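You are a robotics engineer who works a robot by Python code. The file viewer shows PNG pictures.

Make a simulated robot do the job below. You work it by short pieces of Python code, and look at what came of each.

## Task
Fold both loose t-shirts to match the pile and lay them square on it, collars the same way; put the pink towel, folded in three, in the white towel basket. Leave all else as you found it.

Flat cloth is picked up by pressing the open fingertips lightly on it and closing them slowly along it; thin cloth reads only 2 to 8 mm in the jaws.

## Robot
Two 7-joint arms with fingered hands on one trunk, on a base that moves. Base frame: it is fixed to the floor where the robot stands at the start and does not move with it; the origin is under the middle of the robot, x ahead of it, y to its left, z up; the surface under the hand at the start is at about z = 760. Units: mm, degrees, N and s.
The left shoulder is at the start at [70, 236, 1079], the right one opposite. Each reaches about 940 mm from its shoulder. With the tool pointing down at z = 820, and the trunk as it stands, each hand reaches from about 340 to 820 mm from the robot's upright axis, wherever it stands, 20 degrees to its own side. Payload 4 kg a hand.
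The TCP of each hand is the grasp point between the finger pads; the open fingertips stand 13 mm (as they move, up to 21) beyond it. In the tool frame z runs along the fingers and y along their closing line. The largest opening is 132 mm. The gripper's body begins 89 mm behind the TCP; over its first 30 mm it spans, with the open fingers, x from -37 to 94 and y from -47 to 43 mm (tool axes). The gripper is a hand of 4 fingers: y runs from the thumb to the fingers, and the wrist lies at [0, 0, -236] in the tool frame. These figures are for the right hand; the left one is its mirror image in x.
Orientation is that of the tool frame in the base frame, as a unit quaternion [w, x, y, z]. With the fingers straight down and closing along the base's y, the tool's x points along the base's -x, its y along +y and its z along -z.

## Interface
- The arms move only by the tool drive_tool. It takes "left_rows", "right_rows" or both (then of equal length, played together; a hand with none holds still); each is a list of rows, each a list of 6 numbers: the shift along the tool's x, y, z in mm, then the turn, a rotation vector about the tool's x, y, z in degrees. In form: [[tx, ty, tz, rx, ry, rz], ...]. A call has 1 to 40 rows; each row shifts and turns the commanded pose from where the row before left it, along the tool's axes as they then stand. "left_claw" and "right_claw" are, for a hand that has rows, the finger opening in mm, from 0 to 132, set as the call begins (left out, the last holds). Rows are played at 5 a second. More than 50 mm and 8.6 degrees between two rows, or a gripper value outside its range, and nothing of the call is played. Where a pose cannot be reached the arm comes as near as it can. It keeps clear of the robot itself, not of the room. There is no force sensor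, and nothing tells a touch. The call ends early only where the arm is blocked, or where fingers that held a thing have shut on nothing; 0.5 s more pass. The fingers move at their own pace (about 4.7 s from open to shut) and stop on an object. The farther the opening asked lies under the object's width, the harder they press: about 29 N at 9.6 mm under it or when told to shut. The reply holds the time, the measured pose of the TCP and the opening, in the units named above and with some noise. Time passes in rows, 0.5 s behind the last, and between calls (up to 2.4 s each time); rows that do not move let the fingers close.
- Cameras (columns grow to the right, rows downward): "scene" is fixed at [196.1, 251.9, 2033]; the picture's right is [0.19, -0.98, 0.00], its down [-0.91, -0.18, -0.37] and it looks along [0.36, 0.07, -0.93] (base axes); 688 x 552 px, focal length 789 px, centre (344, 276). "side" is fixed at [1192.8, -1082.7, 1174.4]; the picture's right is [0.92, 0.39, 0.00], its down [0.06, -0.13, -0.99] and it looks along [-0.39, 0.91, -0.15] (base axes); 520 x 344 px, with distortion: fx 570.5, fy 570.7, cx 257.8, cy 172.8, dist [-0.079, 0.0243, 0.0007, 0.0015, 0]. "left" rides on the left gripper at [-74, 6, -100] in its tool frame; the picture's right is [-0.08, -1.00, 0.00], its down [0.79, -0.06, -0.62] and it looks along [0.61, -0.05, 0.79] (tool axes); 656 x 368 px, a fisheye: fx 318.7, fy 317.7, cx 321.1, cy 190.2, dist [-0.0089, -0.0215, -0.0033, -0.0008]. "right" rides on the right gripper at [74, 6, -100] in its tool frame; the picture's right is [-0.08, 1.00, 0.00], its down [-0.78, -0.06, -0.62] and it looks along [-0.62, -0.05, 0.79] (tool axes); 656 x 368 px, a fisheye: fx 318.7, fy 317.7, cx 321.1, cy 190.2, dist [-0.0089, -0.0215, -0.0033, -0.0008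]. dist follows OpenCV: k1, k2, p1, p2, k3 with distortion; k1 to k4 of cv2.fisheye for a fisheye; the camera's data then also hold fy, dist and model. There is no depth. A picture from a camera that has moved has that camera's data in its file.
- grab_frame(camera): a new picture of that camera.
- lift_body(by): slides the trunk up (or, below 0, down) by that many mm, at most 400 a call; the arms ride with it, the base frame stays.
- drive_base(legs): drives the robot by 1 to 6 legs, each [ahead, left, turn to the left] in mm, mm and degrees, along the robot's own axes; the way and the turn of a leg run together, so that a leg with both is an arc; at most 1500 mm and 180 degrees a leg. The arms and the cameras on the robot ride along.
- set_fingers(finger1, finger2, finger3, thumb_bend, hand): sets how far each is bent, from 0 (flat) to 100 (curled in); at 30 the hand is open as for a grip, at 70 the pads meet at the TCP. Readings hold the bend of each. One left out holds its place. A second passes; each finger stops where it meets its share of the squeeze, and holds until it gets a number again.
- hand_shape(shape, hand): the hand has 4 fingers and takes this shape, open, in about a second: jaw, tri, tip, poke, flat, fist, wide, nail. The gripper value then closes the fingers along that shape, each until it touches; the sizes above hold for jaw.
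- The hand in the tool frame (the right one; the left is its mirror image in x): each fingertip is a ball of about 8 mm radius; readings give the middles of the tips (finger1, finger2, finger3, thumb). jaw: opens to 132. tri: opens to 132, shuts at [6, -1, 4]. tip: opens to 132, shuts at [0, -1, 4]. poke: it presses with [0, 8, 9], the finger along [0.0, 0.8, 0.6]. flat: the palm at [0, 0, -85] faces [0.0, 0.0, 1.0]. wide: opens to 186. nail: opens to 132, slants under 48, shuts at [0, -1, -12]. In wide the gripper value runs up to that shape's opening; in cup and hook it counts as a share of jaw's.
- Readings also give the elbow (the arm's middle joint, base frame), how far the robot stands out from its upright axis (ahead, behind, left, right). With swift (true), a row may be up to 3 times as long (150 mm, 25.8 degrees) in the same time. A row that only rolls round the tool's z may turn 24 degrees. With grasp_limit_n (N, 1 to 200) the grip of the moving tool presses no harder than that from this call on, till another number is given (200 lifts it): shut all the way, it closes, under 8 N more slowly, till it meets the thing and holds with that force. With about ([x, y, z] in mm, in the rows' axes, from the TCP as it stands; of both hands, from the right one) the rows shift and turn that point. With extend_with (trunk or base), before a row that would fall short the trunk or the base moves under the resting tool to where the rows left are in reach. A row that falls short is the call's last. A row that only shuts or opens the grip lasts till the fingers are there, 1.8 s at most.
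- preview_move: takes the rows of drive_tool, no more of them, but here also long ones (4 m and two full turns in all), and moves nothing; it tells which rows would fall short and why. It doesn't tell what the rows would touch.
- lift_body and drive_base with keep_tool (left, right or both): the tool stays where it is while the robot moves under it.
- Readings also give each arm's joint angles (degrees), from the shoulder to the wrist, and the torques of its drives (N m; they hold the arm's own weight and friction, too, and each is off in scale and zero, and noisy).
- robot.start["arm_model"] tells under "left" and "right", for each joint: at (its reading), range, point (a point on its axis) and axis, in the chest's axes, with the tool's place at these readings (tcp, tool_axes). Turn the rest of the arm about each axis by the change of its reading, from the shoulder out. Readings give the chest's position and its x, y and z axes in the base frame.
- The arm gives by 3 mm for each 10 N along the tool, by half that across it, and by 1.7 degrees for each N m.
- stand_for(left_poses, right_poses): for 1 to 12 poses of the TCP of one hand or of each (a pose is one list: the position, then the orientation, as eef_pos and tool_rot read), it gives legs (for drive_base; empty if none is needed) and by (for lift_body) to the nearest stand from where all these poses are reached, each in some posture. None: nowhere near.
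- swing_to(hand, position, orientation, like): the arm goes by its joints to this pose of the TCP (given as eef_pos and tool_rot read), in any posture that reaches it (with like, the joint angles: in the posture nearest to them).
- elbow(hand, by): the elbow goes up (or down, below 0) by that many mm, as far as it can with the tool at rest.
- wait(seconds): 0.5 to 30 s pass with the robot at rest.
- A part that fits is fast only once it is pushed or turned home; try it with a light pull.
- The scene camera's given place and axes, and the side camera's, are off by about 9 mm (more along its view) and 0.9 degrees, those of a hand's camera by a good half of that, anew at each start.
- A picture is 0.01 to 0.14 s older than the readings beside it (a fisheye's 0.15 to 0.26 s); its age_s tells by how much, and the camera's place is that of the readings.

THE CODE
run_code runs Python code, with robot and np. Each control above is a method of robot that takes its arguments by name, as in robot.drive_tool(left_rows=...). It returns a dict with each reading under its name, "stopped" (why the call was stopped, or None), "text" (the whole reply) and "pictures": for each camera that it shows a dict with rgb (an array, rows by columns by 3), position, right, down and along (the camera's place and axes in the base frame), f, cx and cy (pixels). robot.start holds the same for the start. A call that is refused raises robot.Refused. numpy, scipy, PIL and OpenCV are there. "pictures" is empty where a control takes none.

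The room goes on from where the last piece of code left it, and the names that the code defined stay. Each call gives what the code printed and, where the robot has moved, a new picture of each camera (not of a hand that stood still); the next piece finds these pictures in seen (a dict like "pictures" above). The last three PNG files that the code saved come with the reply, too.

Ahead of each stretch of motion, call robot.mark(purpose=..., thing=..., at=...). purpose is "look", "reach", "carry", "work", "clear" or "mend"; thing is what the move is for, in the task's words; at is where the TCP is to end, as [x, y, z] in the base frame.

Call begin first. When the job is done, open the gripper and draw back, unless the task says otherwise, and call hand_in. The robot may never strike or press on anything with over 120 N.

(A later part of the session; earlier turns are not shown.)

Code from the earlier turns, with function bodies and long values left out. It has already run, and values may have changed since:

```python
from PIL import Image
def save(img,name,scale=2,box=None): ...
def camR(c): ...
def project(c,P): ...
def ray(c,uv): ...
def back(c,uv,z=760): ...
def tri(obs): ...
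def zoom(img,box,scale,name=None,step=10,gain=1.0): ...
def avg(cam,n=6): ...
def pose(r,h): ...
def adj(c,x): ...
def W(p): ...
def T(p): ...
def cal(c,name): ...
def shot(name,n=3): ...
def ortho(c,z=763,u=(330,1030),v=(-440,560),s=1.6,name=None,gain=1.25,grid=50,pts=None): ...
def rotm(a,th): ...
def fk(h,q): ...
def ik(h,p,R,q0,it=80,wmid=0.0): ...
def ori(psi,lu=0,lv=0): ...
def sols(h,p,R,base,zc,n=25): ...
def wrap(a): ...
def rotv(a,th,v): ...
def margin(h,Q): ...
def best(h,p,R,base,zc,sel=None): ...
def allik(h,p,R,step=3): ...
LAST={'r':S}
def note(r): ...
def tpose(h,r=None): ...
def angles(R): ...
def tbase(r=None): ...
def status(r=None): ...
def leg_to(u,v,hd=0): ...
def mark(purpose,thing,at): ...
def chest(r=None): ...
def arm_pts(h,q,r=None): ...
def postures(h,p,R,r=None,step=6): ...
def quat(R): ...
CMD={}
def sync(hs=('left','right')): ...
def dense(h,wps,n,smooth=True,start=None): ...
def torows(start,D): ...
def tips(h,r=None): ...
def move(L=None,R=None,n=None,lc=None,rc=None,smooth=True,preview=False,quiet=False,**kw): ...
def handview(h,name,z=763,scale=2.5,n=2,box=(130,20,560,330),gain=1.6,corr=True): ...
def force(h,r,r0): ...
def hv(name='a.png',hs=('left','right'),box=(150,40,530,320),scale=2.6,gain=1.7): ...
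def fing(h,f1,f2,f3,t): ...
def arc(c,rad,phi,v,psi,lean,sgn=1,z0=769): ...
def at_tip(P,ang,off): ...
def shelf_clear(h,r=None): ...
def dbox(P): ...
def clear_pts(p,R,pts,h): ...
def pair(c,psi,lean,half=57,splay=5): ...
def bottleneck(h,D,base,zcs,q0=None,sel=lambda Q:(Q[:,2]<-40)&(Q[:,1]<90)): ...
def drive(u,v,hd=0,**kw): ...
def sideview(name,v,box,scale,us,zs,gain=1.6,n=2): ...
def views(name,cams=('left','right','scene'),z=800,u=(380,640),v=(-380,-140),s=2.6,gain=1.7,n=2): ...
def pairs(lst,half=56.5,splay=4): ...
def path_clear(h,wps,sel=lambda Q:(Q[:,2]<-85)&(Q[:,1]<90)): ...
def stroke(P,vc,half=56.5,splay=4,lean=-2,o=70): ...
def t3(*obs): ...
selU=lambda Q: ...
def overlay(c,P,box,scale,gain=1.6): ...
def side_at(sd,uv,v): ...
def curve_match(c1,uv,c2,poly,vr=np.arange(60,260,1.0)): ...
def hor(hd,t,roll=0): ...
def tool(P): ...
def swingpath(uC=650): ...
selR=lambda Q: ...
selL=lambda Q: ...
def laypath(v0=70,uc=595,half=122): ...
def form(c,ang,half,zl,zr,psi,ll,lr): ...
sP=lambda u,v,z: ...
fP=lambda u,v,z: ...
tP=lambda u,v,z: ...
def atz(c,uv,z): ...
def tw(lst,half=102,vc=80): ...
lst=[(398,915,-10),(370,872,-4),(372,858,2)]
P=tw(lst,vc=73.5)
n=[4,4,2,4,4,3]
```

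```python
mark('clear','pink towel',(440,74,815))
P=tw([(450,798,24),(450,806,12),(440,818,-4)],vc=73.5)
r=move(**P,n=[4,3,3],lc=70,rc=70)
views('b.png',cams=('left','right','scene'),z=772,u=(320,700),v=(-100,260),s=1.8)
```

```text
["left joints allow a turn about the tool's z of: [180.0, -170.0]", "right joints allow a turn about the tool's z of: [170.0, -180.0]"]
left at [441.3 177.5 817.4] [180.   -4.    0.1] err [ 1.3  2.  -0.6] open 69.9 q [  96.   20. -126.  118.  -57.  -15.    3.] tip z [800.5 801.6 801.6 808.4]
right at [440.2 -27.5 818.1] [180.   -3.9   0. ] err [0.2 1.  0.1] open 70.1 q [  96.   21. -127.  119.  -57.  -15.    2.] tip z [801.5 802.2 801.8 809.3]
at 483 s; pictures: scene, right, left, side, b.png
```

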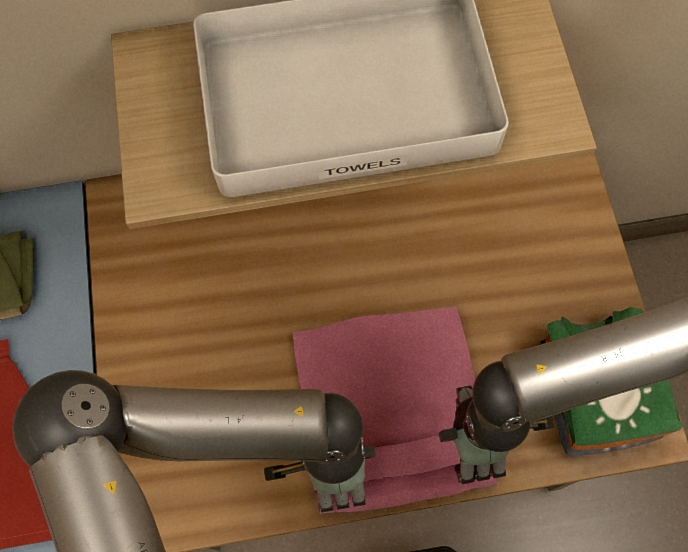

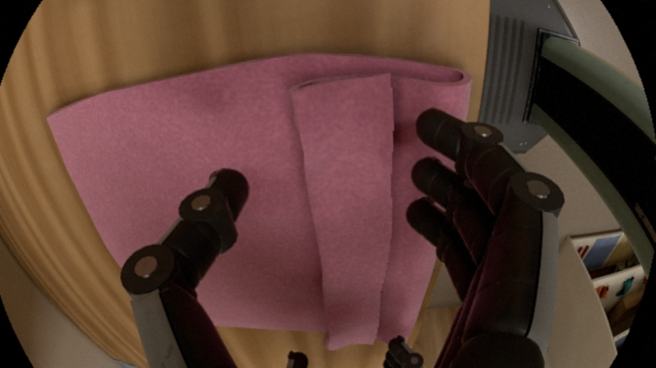

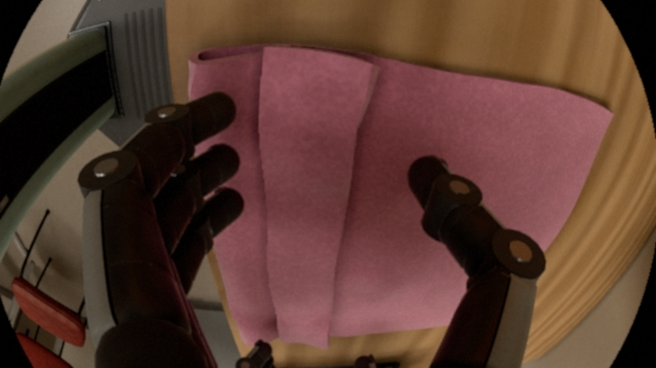

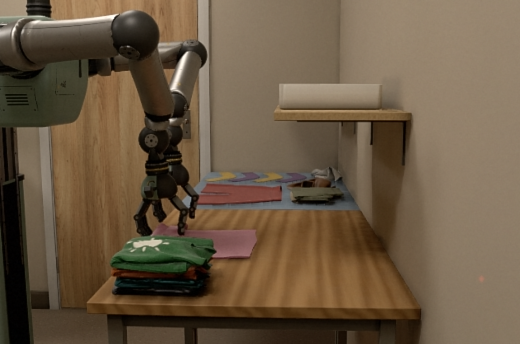

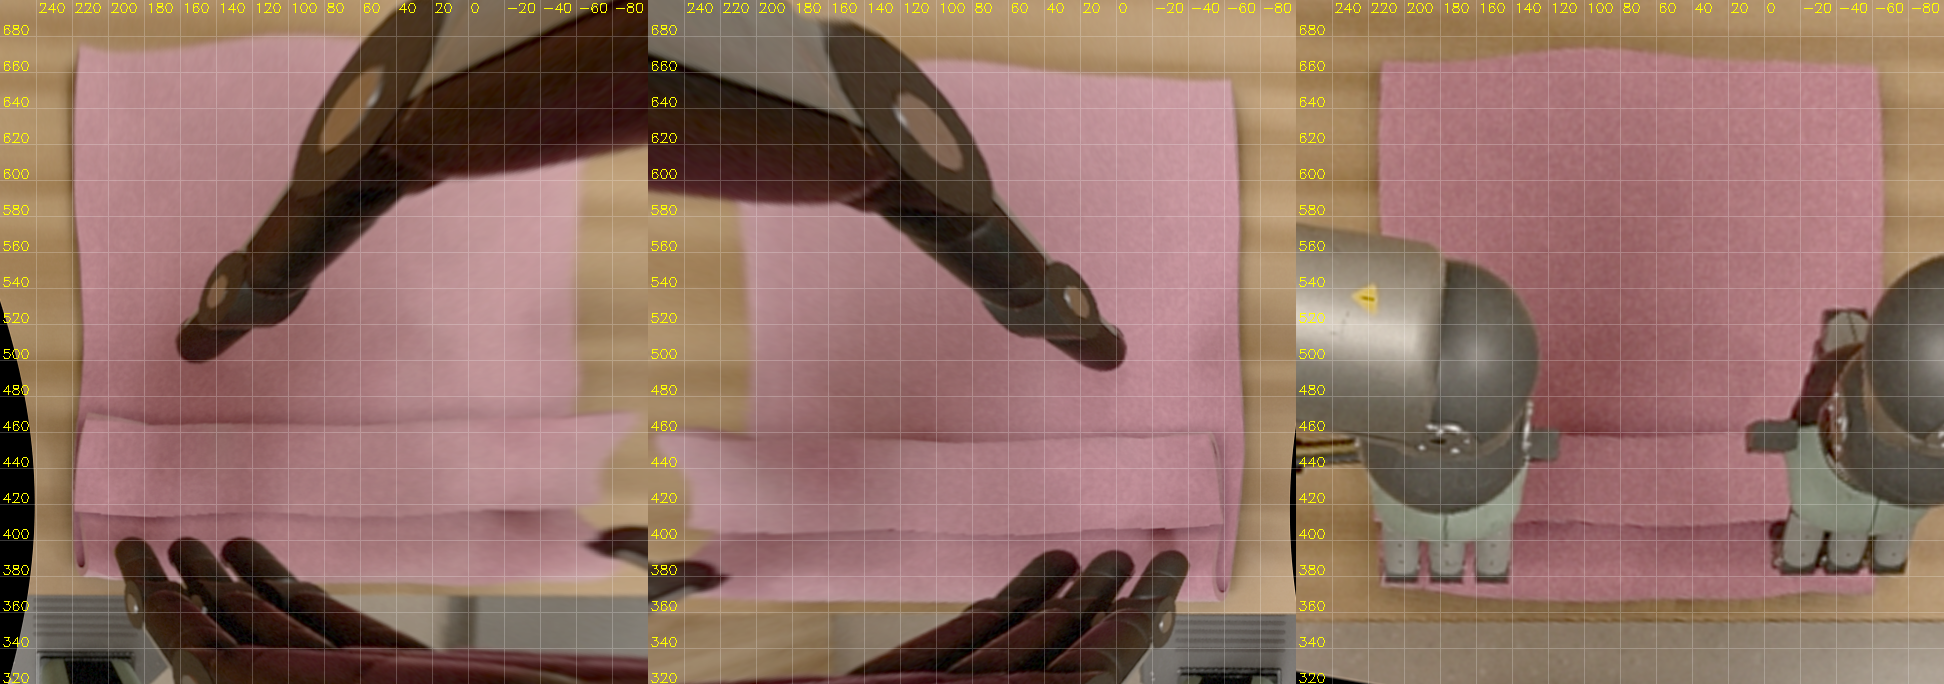

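```python
L_=shot('left',3); R_=shot('right',3)
a=zoom(L_['rgb'],(180,30,400,130),8,None,gain=1.6); b=zoom(R_['rgb'],(270,40,490,140),8,None,gain=1.6)
Image.fromarray(np.vstack([a,b])).save('a.png')
a=zoom(L_['rgb'],(220,290,360,368),6,None,gain=1.6); b=zoom(R_['rgb'],(300,290,440,368),6,None,gain=1.6)
Image.fromarray(np.hstack([a,b])).save('b.png')
```

```text
at 483 s; pictures: a.png, b.png
```

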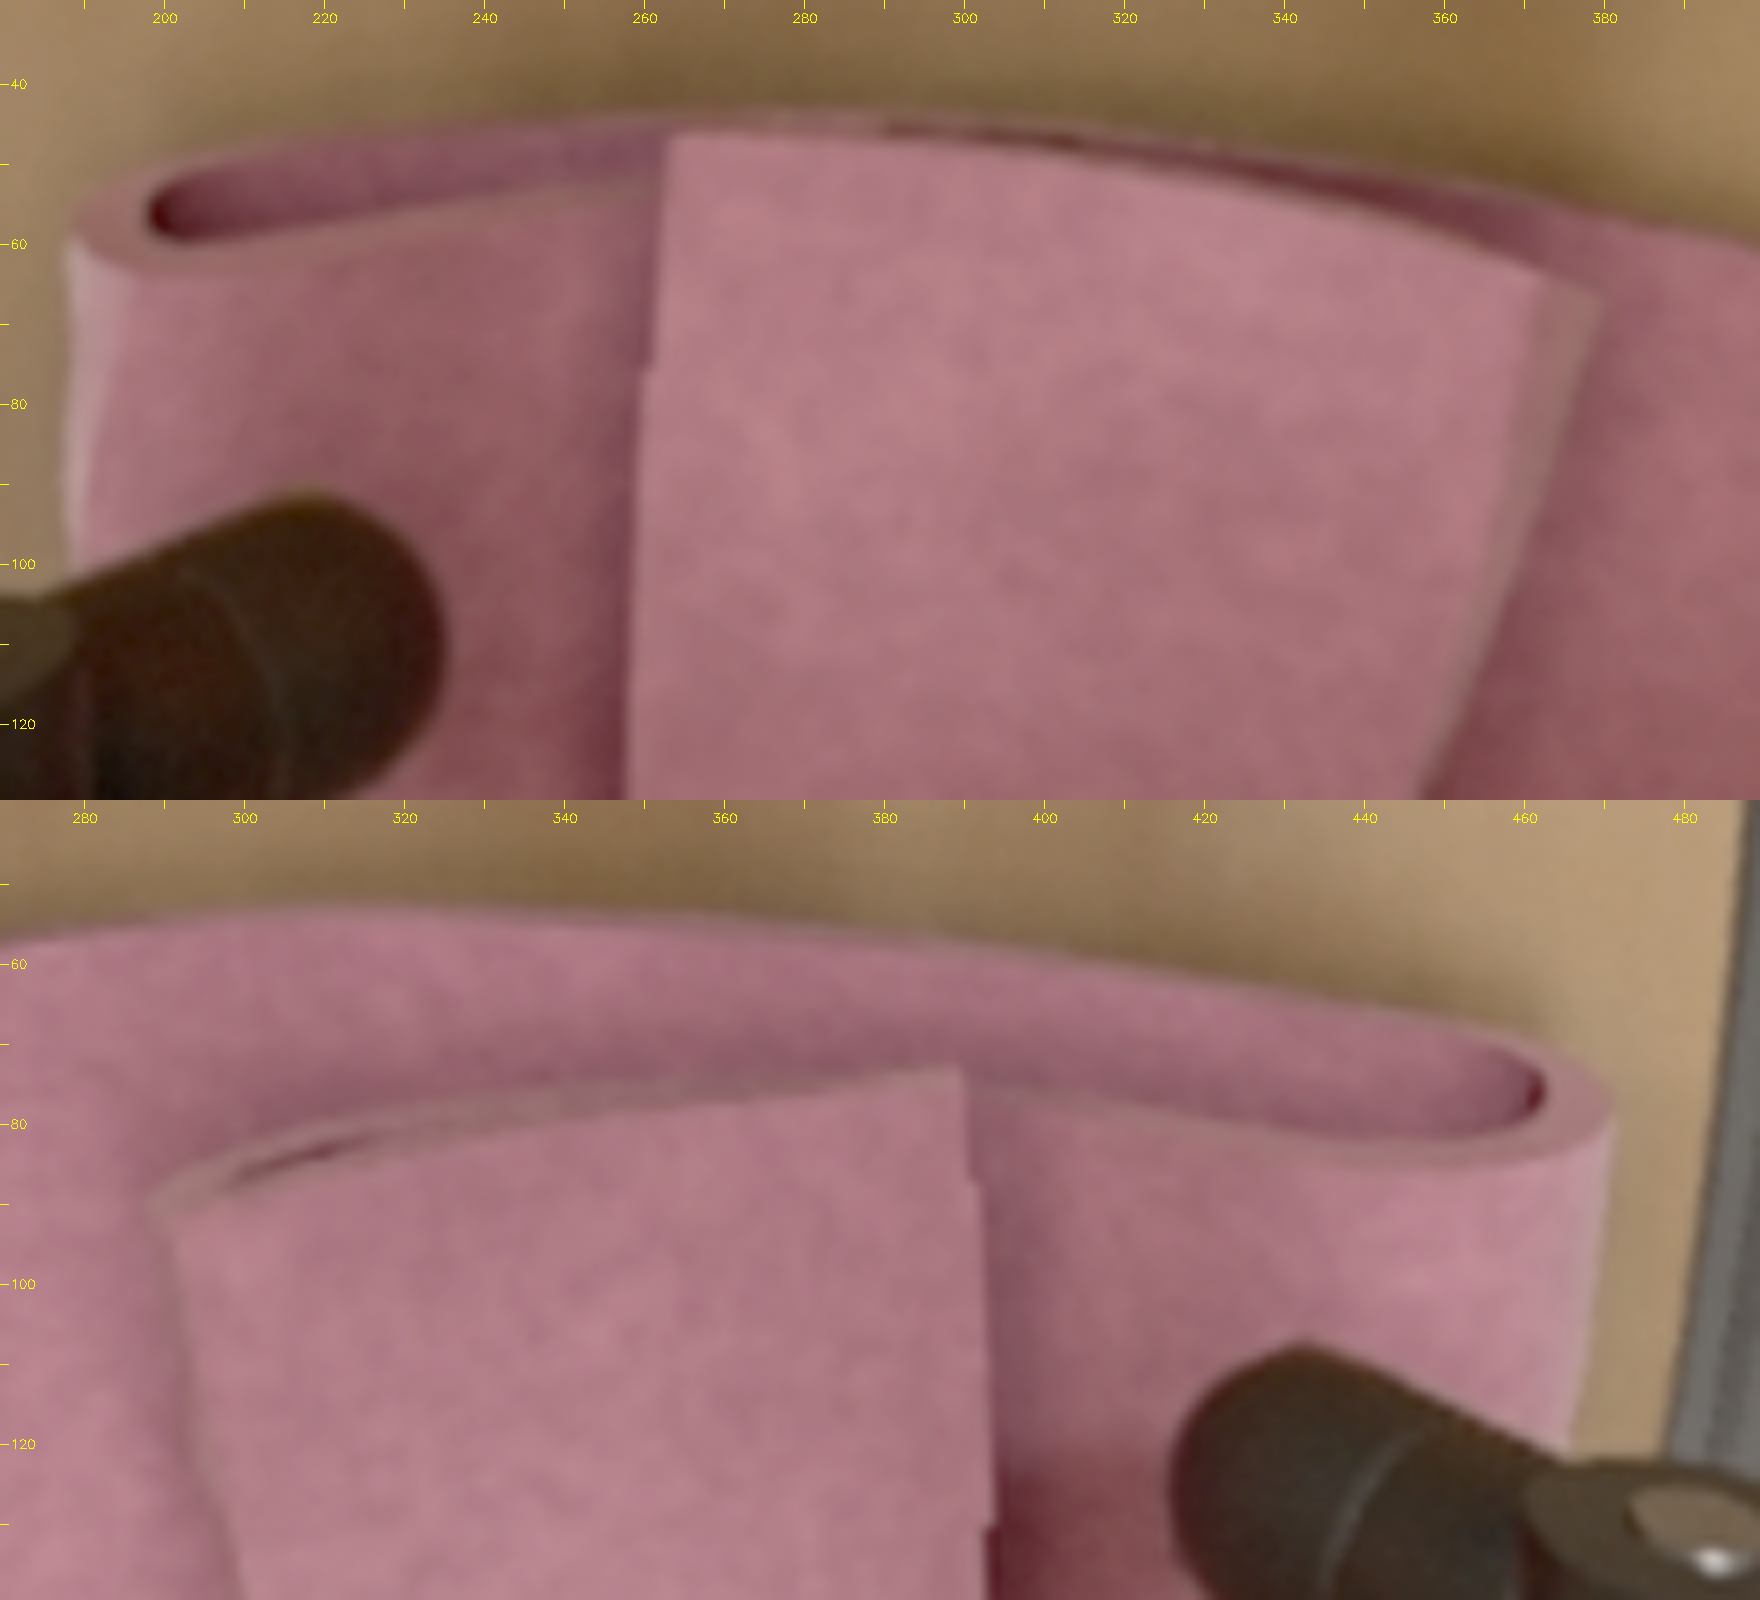

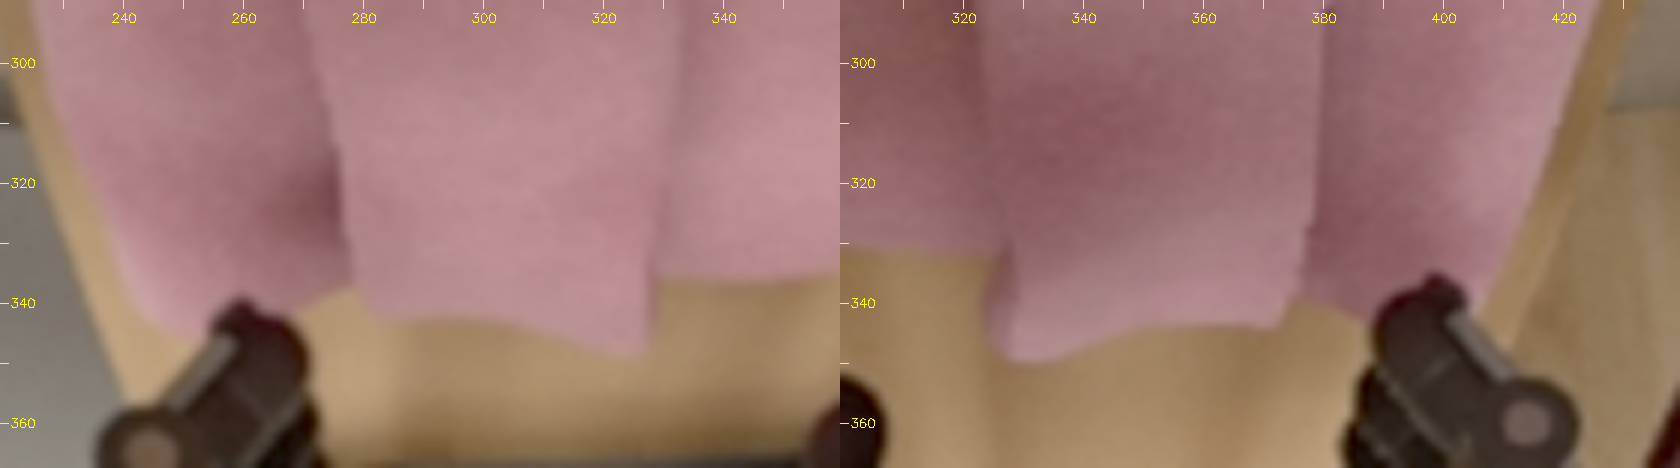

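```python
print('tail corner L',t3((L_,(263,46)),(R_,(372.5,343.5))))
print('ridge L',t3((L_,(376,65)),(R_,(328,349.5))))
print('tail corner R',t3((R_,(390,73)),(L_,(282,342.5))))
print('ridge R',t3((R_,(290,92)),(L_,(326,349))))
```

```text
tail corner L (array([412. , 220. , 778.8]), array([4.2, 4.2]))
ridge L (array([459.5, 216.6, 789.2]), array([4.3, 4.3]))
tail corner R (array([415.3, -61.6, 778.1]), array([5.5, 5.5]))
ridge R (array([460.7, -56.5, 787.4]), array([4.5, 4.5]))
at 483 s; pictures: none, as the robot has not moved
```

```python
mark('work','pink towel',(510,76,792))
def st(P,vc=75,half=95,lean=-8,o=70):
    of=(0,8+o/2,5)
    return dict(L=[at_tip((u,vc+half,z),(180,lean,0),of) for u,z in P],R=[at_tip((u,vc-half,z),(180,lean,0),of) for u,z in P])
S=st([(396,792),(402,780.5),(430,780.5),(465,780.5)],half=85)
r=move(**S,n=[2,2,3,4])
views('b.png',cams=('left','right','scene'),z=772,u=(320,700),v=(-100,260),s=1.8)
```

```text
["left joints allow a turn about the tool's z of: [170.0, -190.0]", "right joints allow a turn about the tool's z of: [190.0, -170.0]"]
left at [508.3 161.5 790.5] [-180.    -8.     0.3] err [ 1.4  1.5 -0.9] open 70.1 q [  93.   17. -127.  106.  -53.  -15.   -4.] tip z [770.6 771.8 771.8 784.5]
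right at [506.9  -8.9 791.5] [-179.9   -8.     0.2] err [0.1 1.1 0.1] open 70.1 q [  93.   17. -127.  106.  -53.  -15.   -4.] tip z [771.9 772.6 772.2 785.7]
at 486 s; pictures: scene, right, left, side, b.png
```

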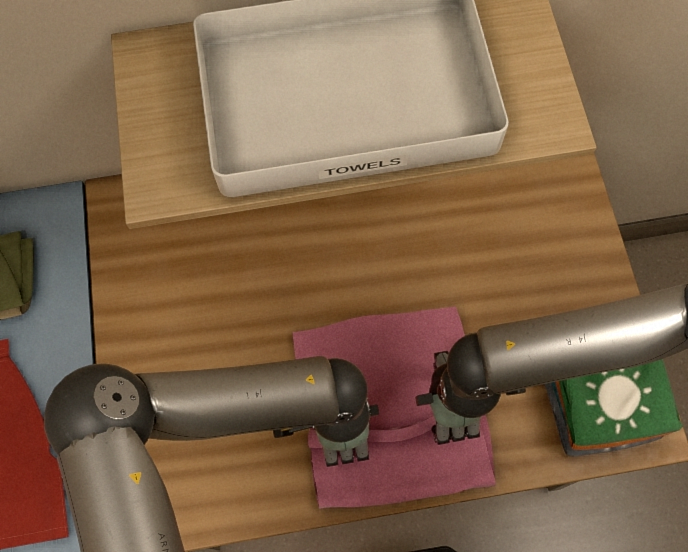

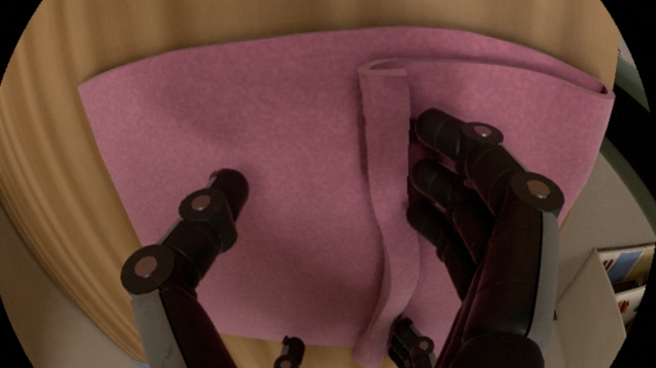

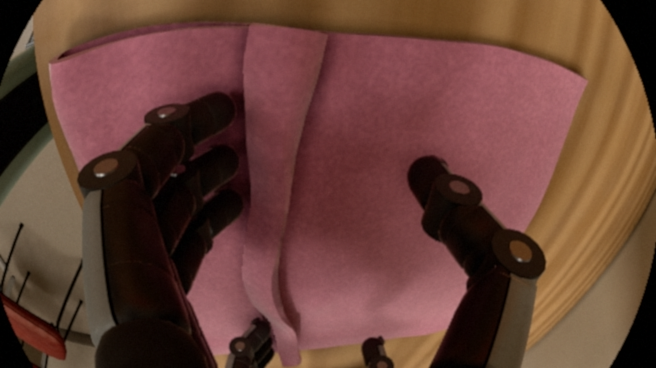

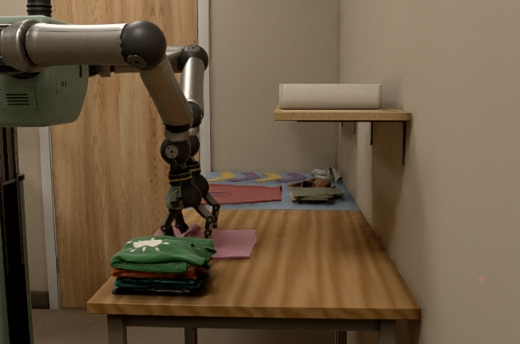

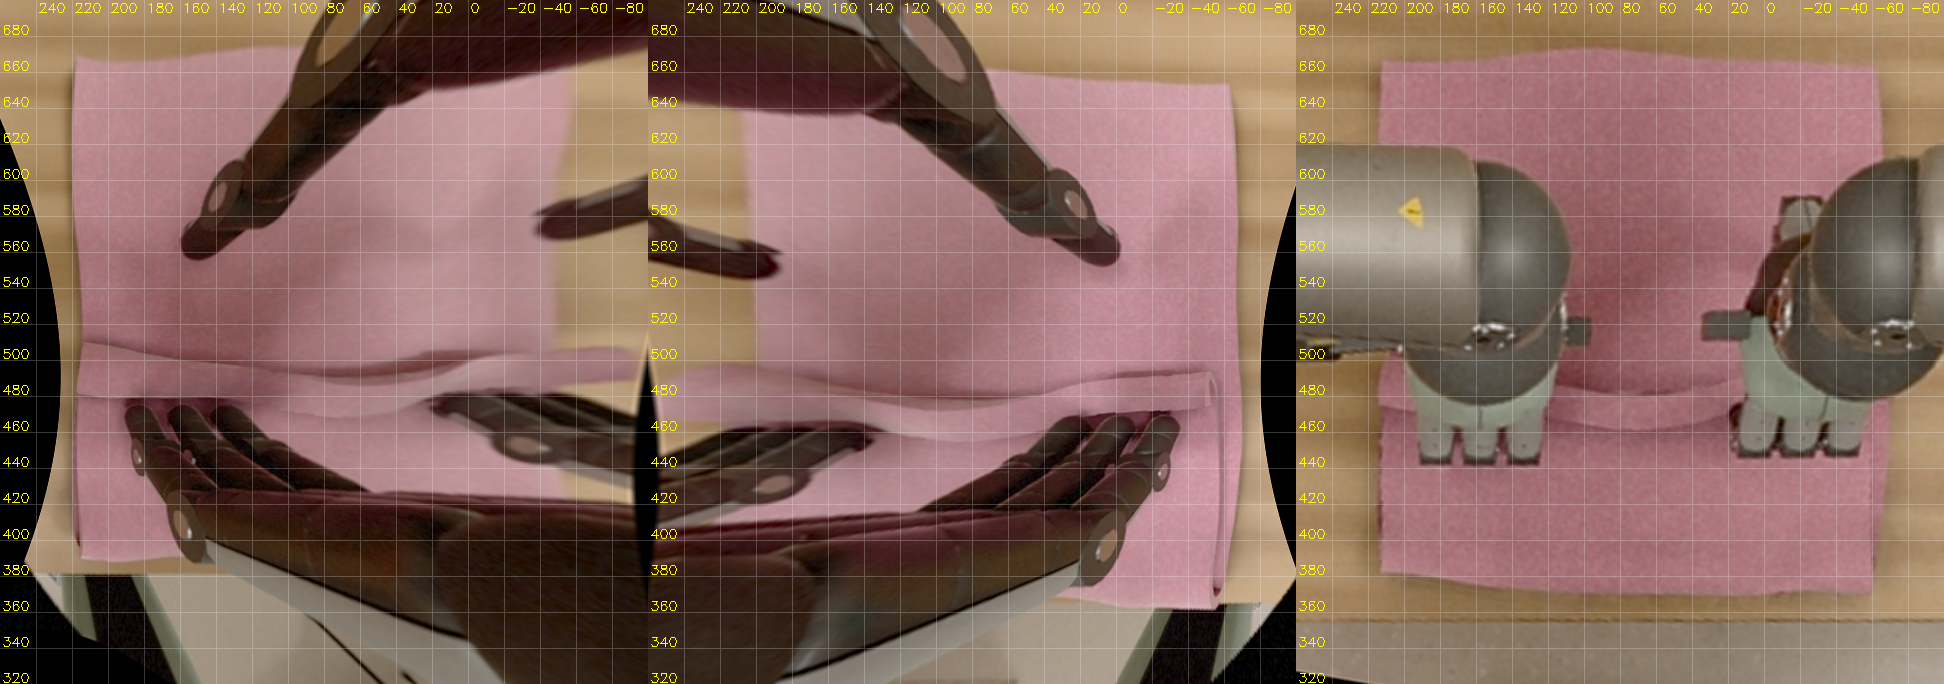

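```python
mark('work','pink towel',(585,76,800))
S=st([(495,781.3),(522,780.8),(545,788)],half=85)
r=move(**S,n=[4,3,3])
views('b.png',cams=('left','right','scene'),z=770,u=(320,700),v=(-100,260),s=1.8)
```

```text
["left joints allow a turn about the tool's z of: [170.0, -200.0]", "right joints allow a turn about the tool's z of: [200.0, -170.0]"]
left at [587.4 161.5 798. ] [-180.    -7.9    0.2] err [ 0.6  1.5 -0.9] open 70.1 q [  91.   16. -124.   90.  -54.   -7.  -16.] tip z [778.2 779.4 779.5 791.9]
right at [587.6  -8.4 799.4] [-179.7   -8.    -0. ] err [0.7 1.6 0.5] open 70.1 q [  91.   16. -123.   90.  -55.   -7.  -17.] tip z [779.8 780.5 780.2 793.7]
at 488 s; pictures: scene, right, left, side, b.png
```

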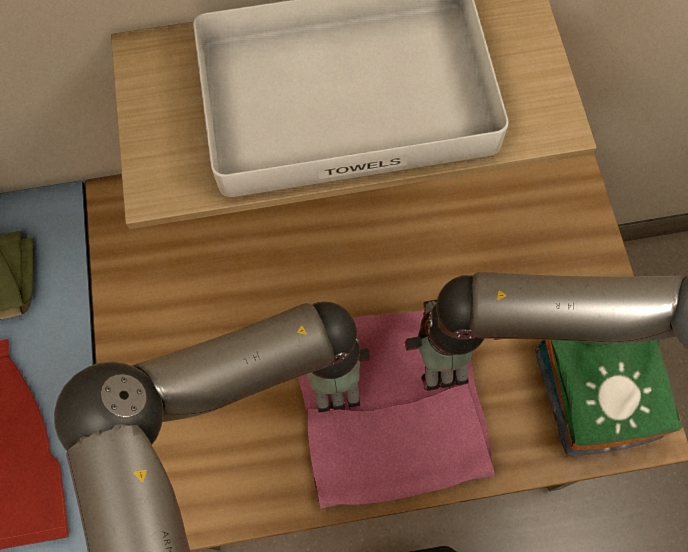

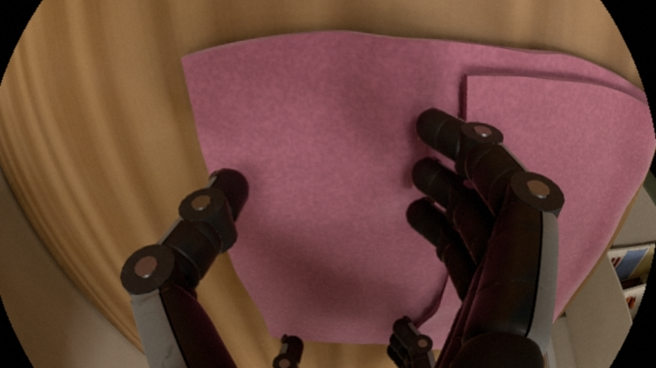

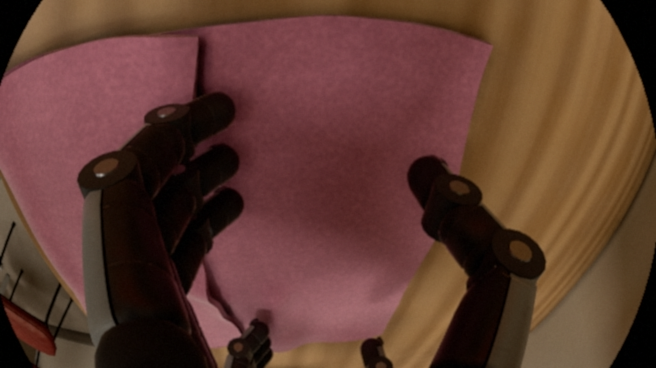

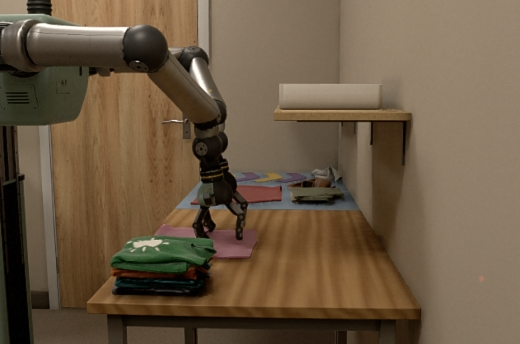

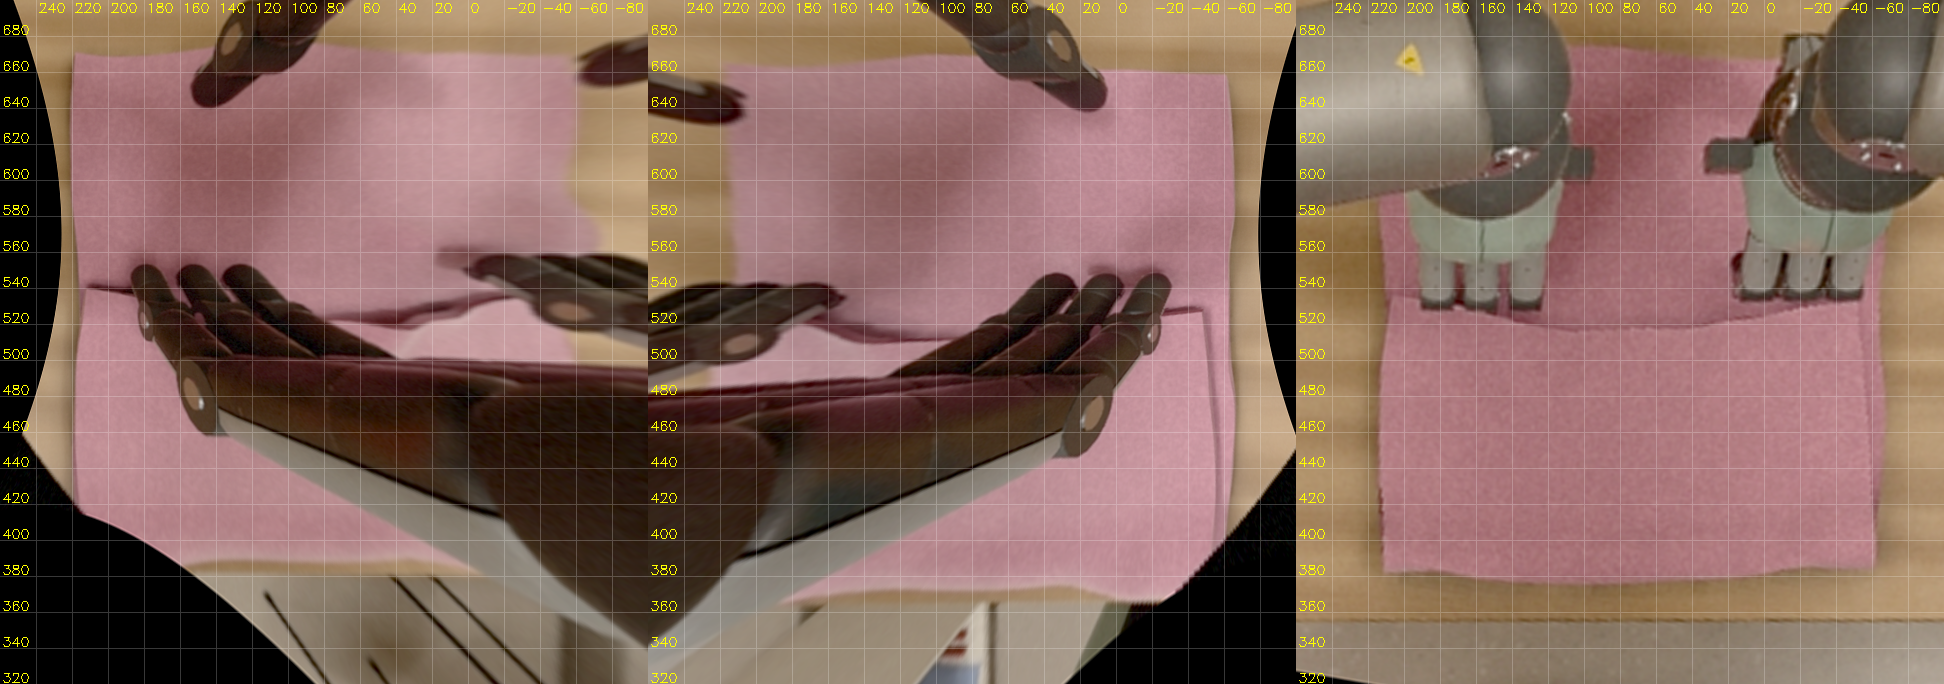

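```python
mark('work','pink towel',(535,76,781))
r0=LAST['r']
of=(0,43,5.5)
Lw=[at_tip((520,165,790),(180,-1,0),of),at_tip((508,168,776.2),(180,4,0),of)]
Rw=[at_tip((520,-14,790),(180,-1,0),of),at_tip((505,-17,775.8),(180,4,0),of)]
r=move(L=Lw,R=Rw,n=[3,3],quiet=True)
print(force('left',r,r0),force('right',r,r0)); print(tips('left'),tips('right'))
views('a.png',cams=('left','right','scene'),z=770,u=(320,700),v=(-100,260),s=1.8)
```

```text
["left joints allow a turn about the tool's z of: [160.0, -200.0]", "right joints allow a turn about the tool's z of: [200.0, -160.0]"]
[ 0.8 -0.3  4.3] [0.9 1.4 0.3]
[[509.8 192.6 776.4]
 [510.3 170.1 777.4]
 [510.5 146.8 777.3]
 [596.2 170.2 772.6]] [[505.4 -38.8 776.8]
 [505.8 -16.1 777.5]
 [505.6   7.5 777.3]
 [591.9 -15.5 772.7]]
at 490 s; pictures: scene, right, left, side, a.png
```

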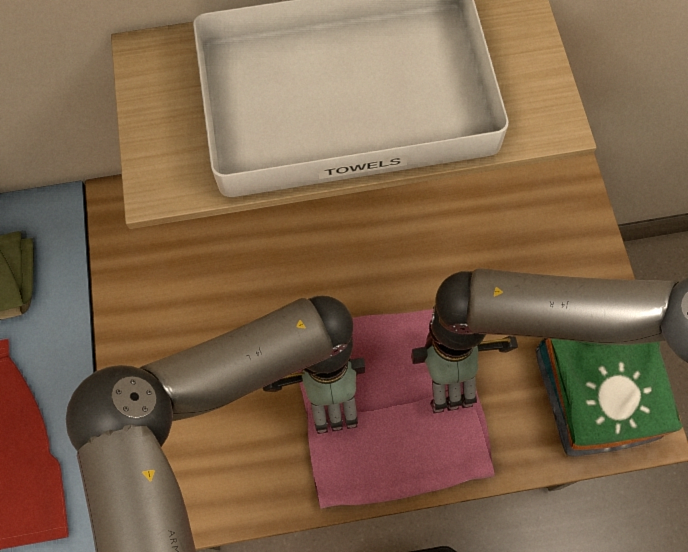

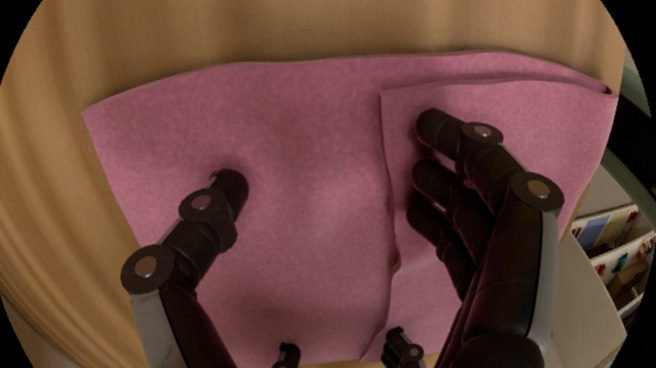

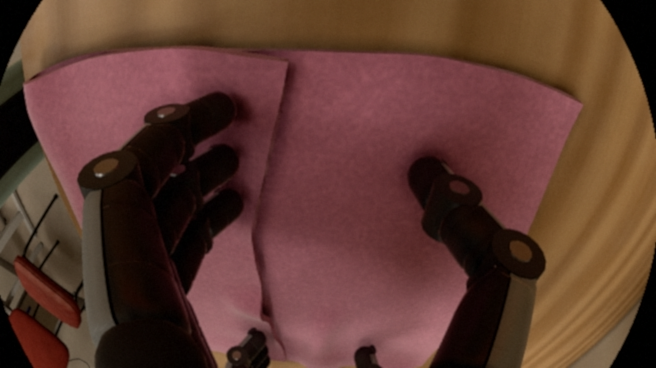

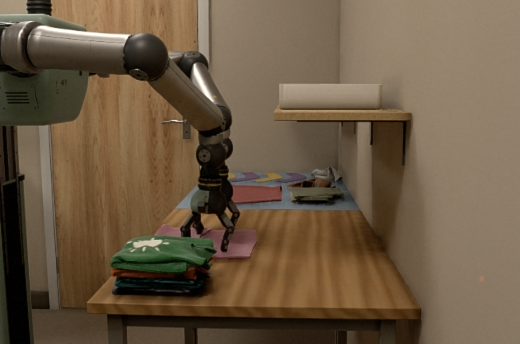

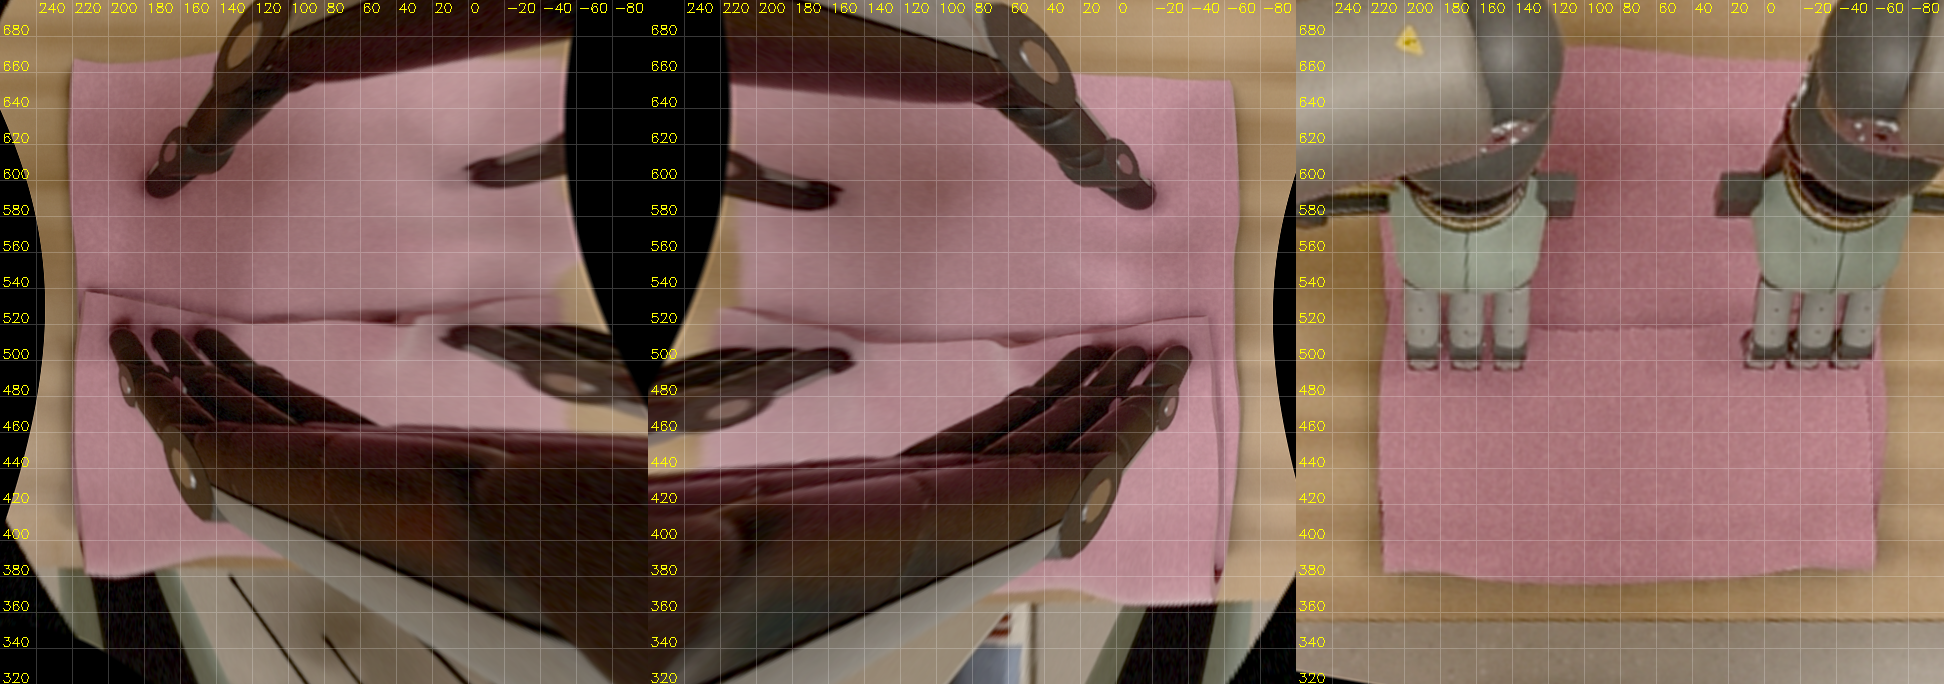

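```python
Lw=[tuple(CMD['left']+np.array([-14.5,0,-0.2,0,-1,0]))]; Rw=[tuple(CMD['right']+np.array([-13.5,0,-0.4,0,-1,0]))]
r=move(L=Lw,R=Rw,n=[5],lc=99,rc=97,smooth=False,quiet=True)
print(force('left',r,r0),force('right',r,r0)); print(tips('left'),tips('right'))
views('a.png',cams=('left','right','scene'),z=770,u=(320,700),v=(-100,260),s=1.8)
```

```text
["left joints allow a turn about the tool's z of: [160.0, -200.0]", "right joints allow a turn about the tool's z of: [200.0, -160.0]"]
[ 2.  -0.4  3.3] [1.3 0.3 0.7]
[[485.2 193.2 776.2]
 [485.3 169.9 775.1]
 [486.2 146.5 775.7]
 [591.7 170.4 772.4]] [[479.1 -39.3 776.4]
 [478.6 -17.  776.4]
 [479.2   6.9 776.2]
 [593.6 -16.7 771.2]]
at 492 s; pictures: scene, right, left, side, a.png
```

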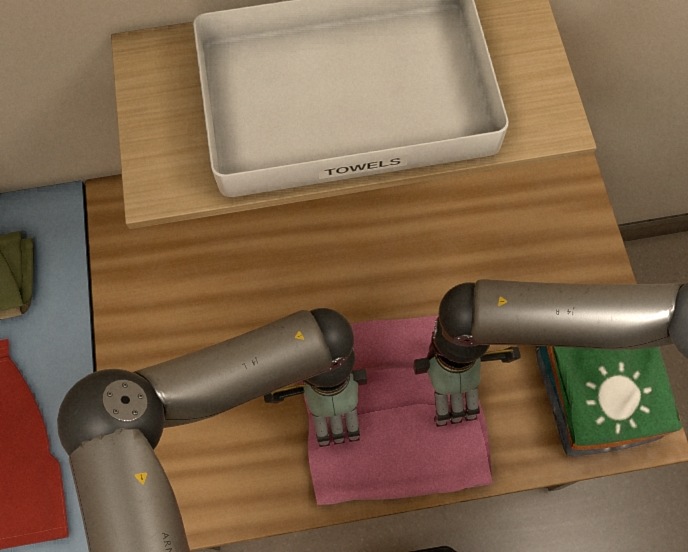

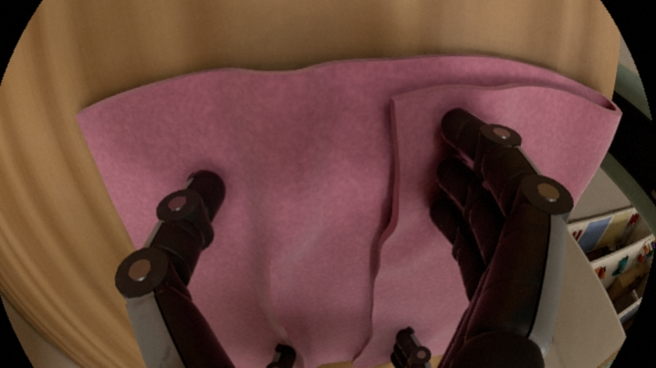

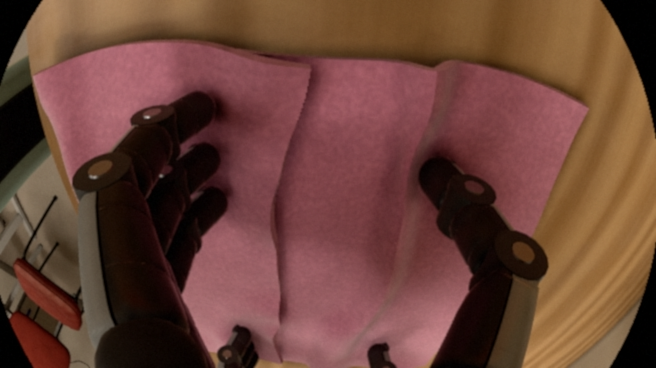

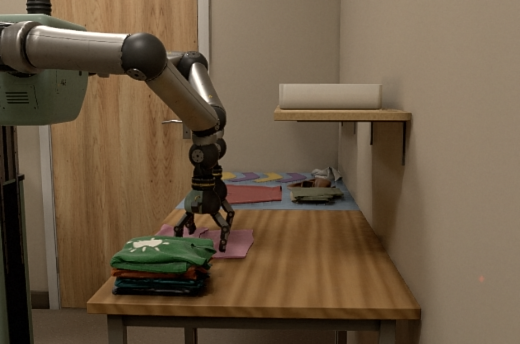

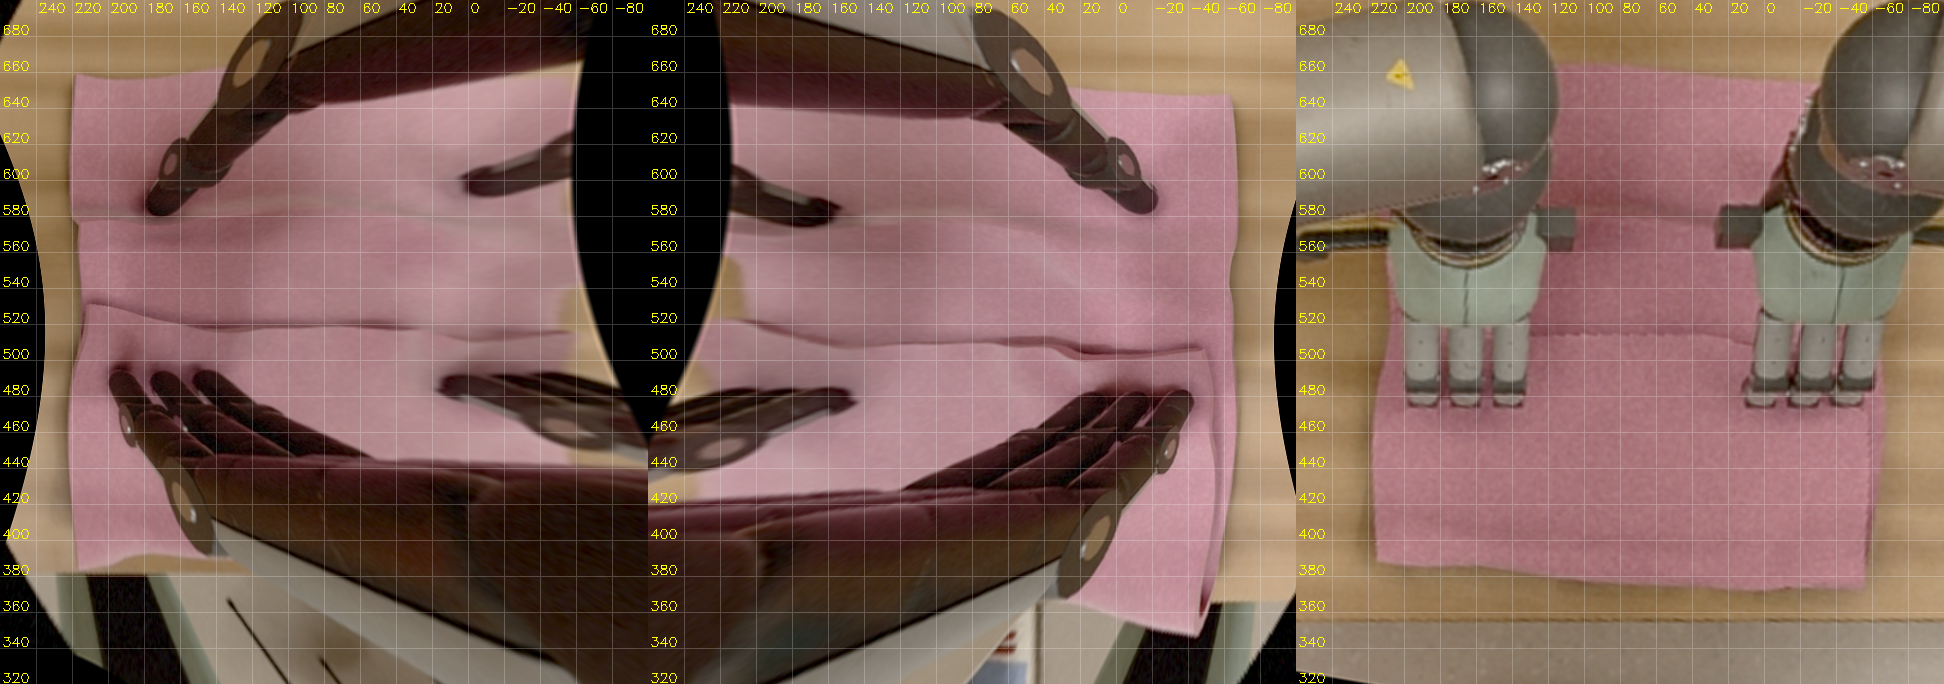

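```python
mark('reach','pink towel',(622,76,815))
Lw=[(540,168,800,180,2,0),(580,175,825,180,0,0),(618,181,820,180,0,0)]
Rw=[(536,-17,800,180,2,0),(578,-24,825,180,0,0),(614,-30,820,180,0,0)]
r=move(L=Lw,R=Rw,n=[3,4,4],quiet=True)
views('a.png',cams=('left','right','scene'),z=770,u=(320,700),v=(-100,260),s=1.8)
sideview('b.png',-60,(140,200,280,270),8,[400,500,600,700],[760,800])
```

```text
["left joints allow a turn about the tool's z of: [160.0, -210.0]", "right joints allow a turn about the tool's z of: [210.0, -160.0]"]
at 494 s; pictures: scene, right, left, side, a.png, b.png
```

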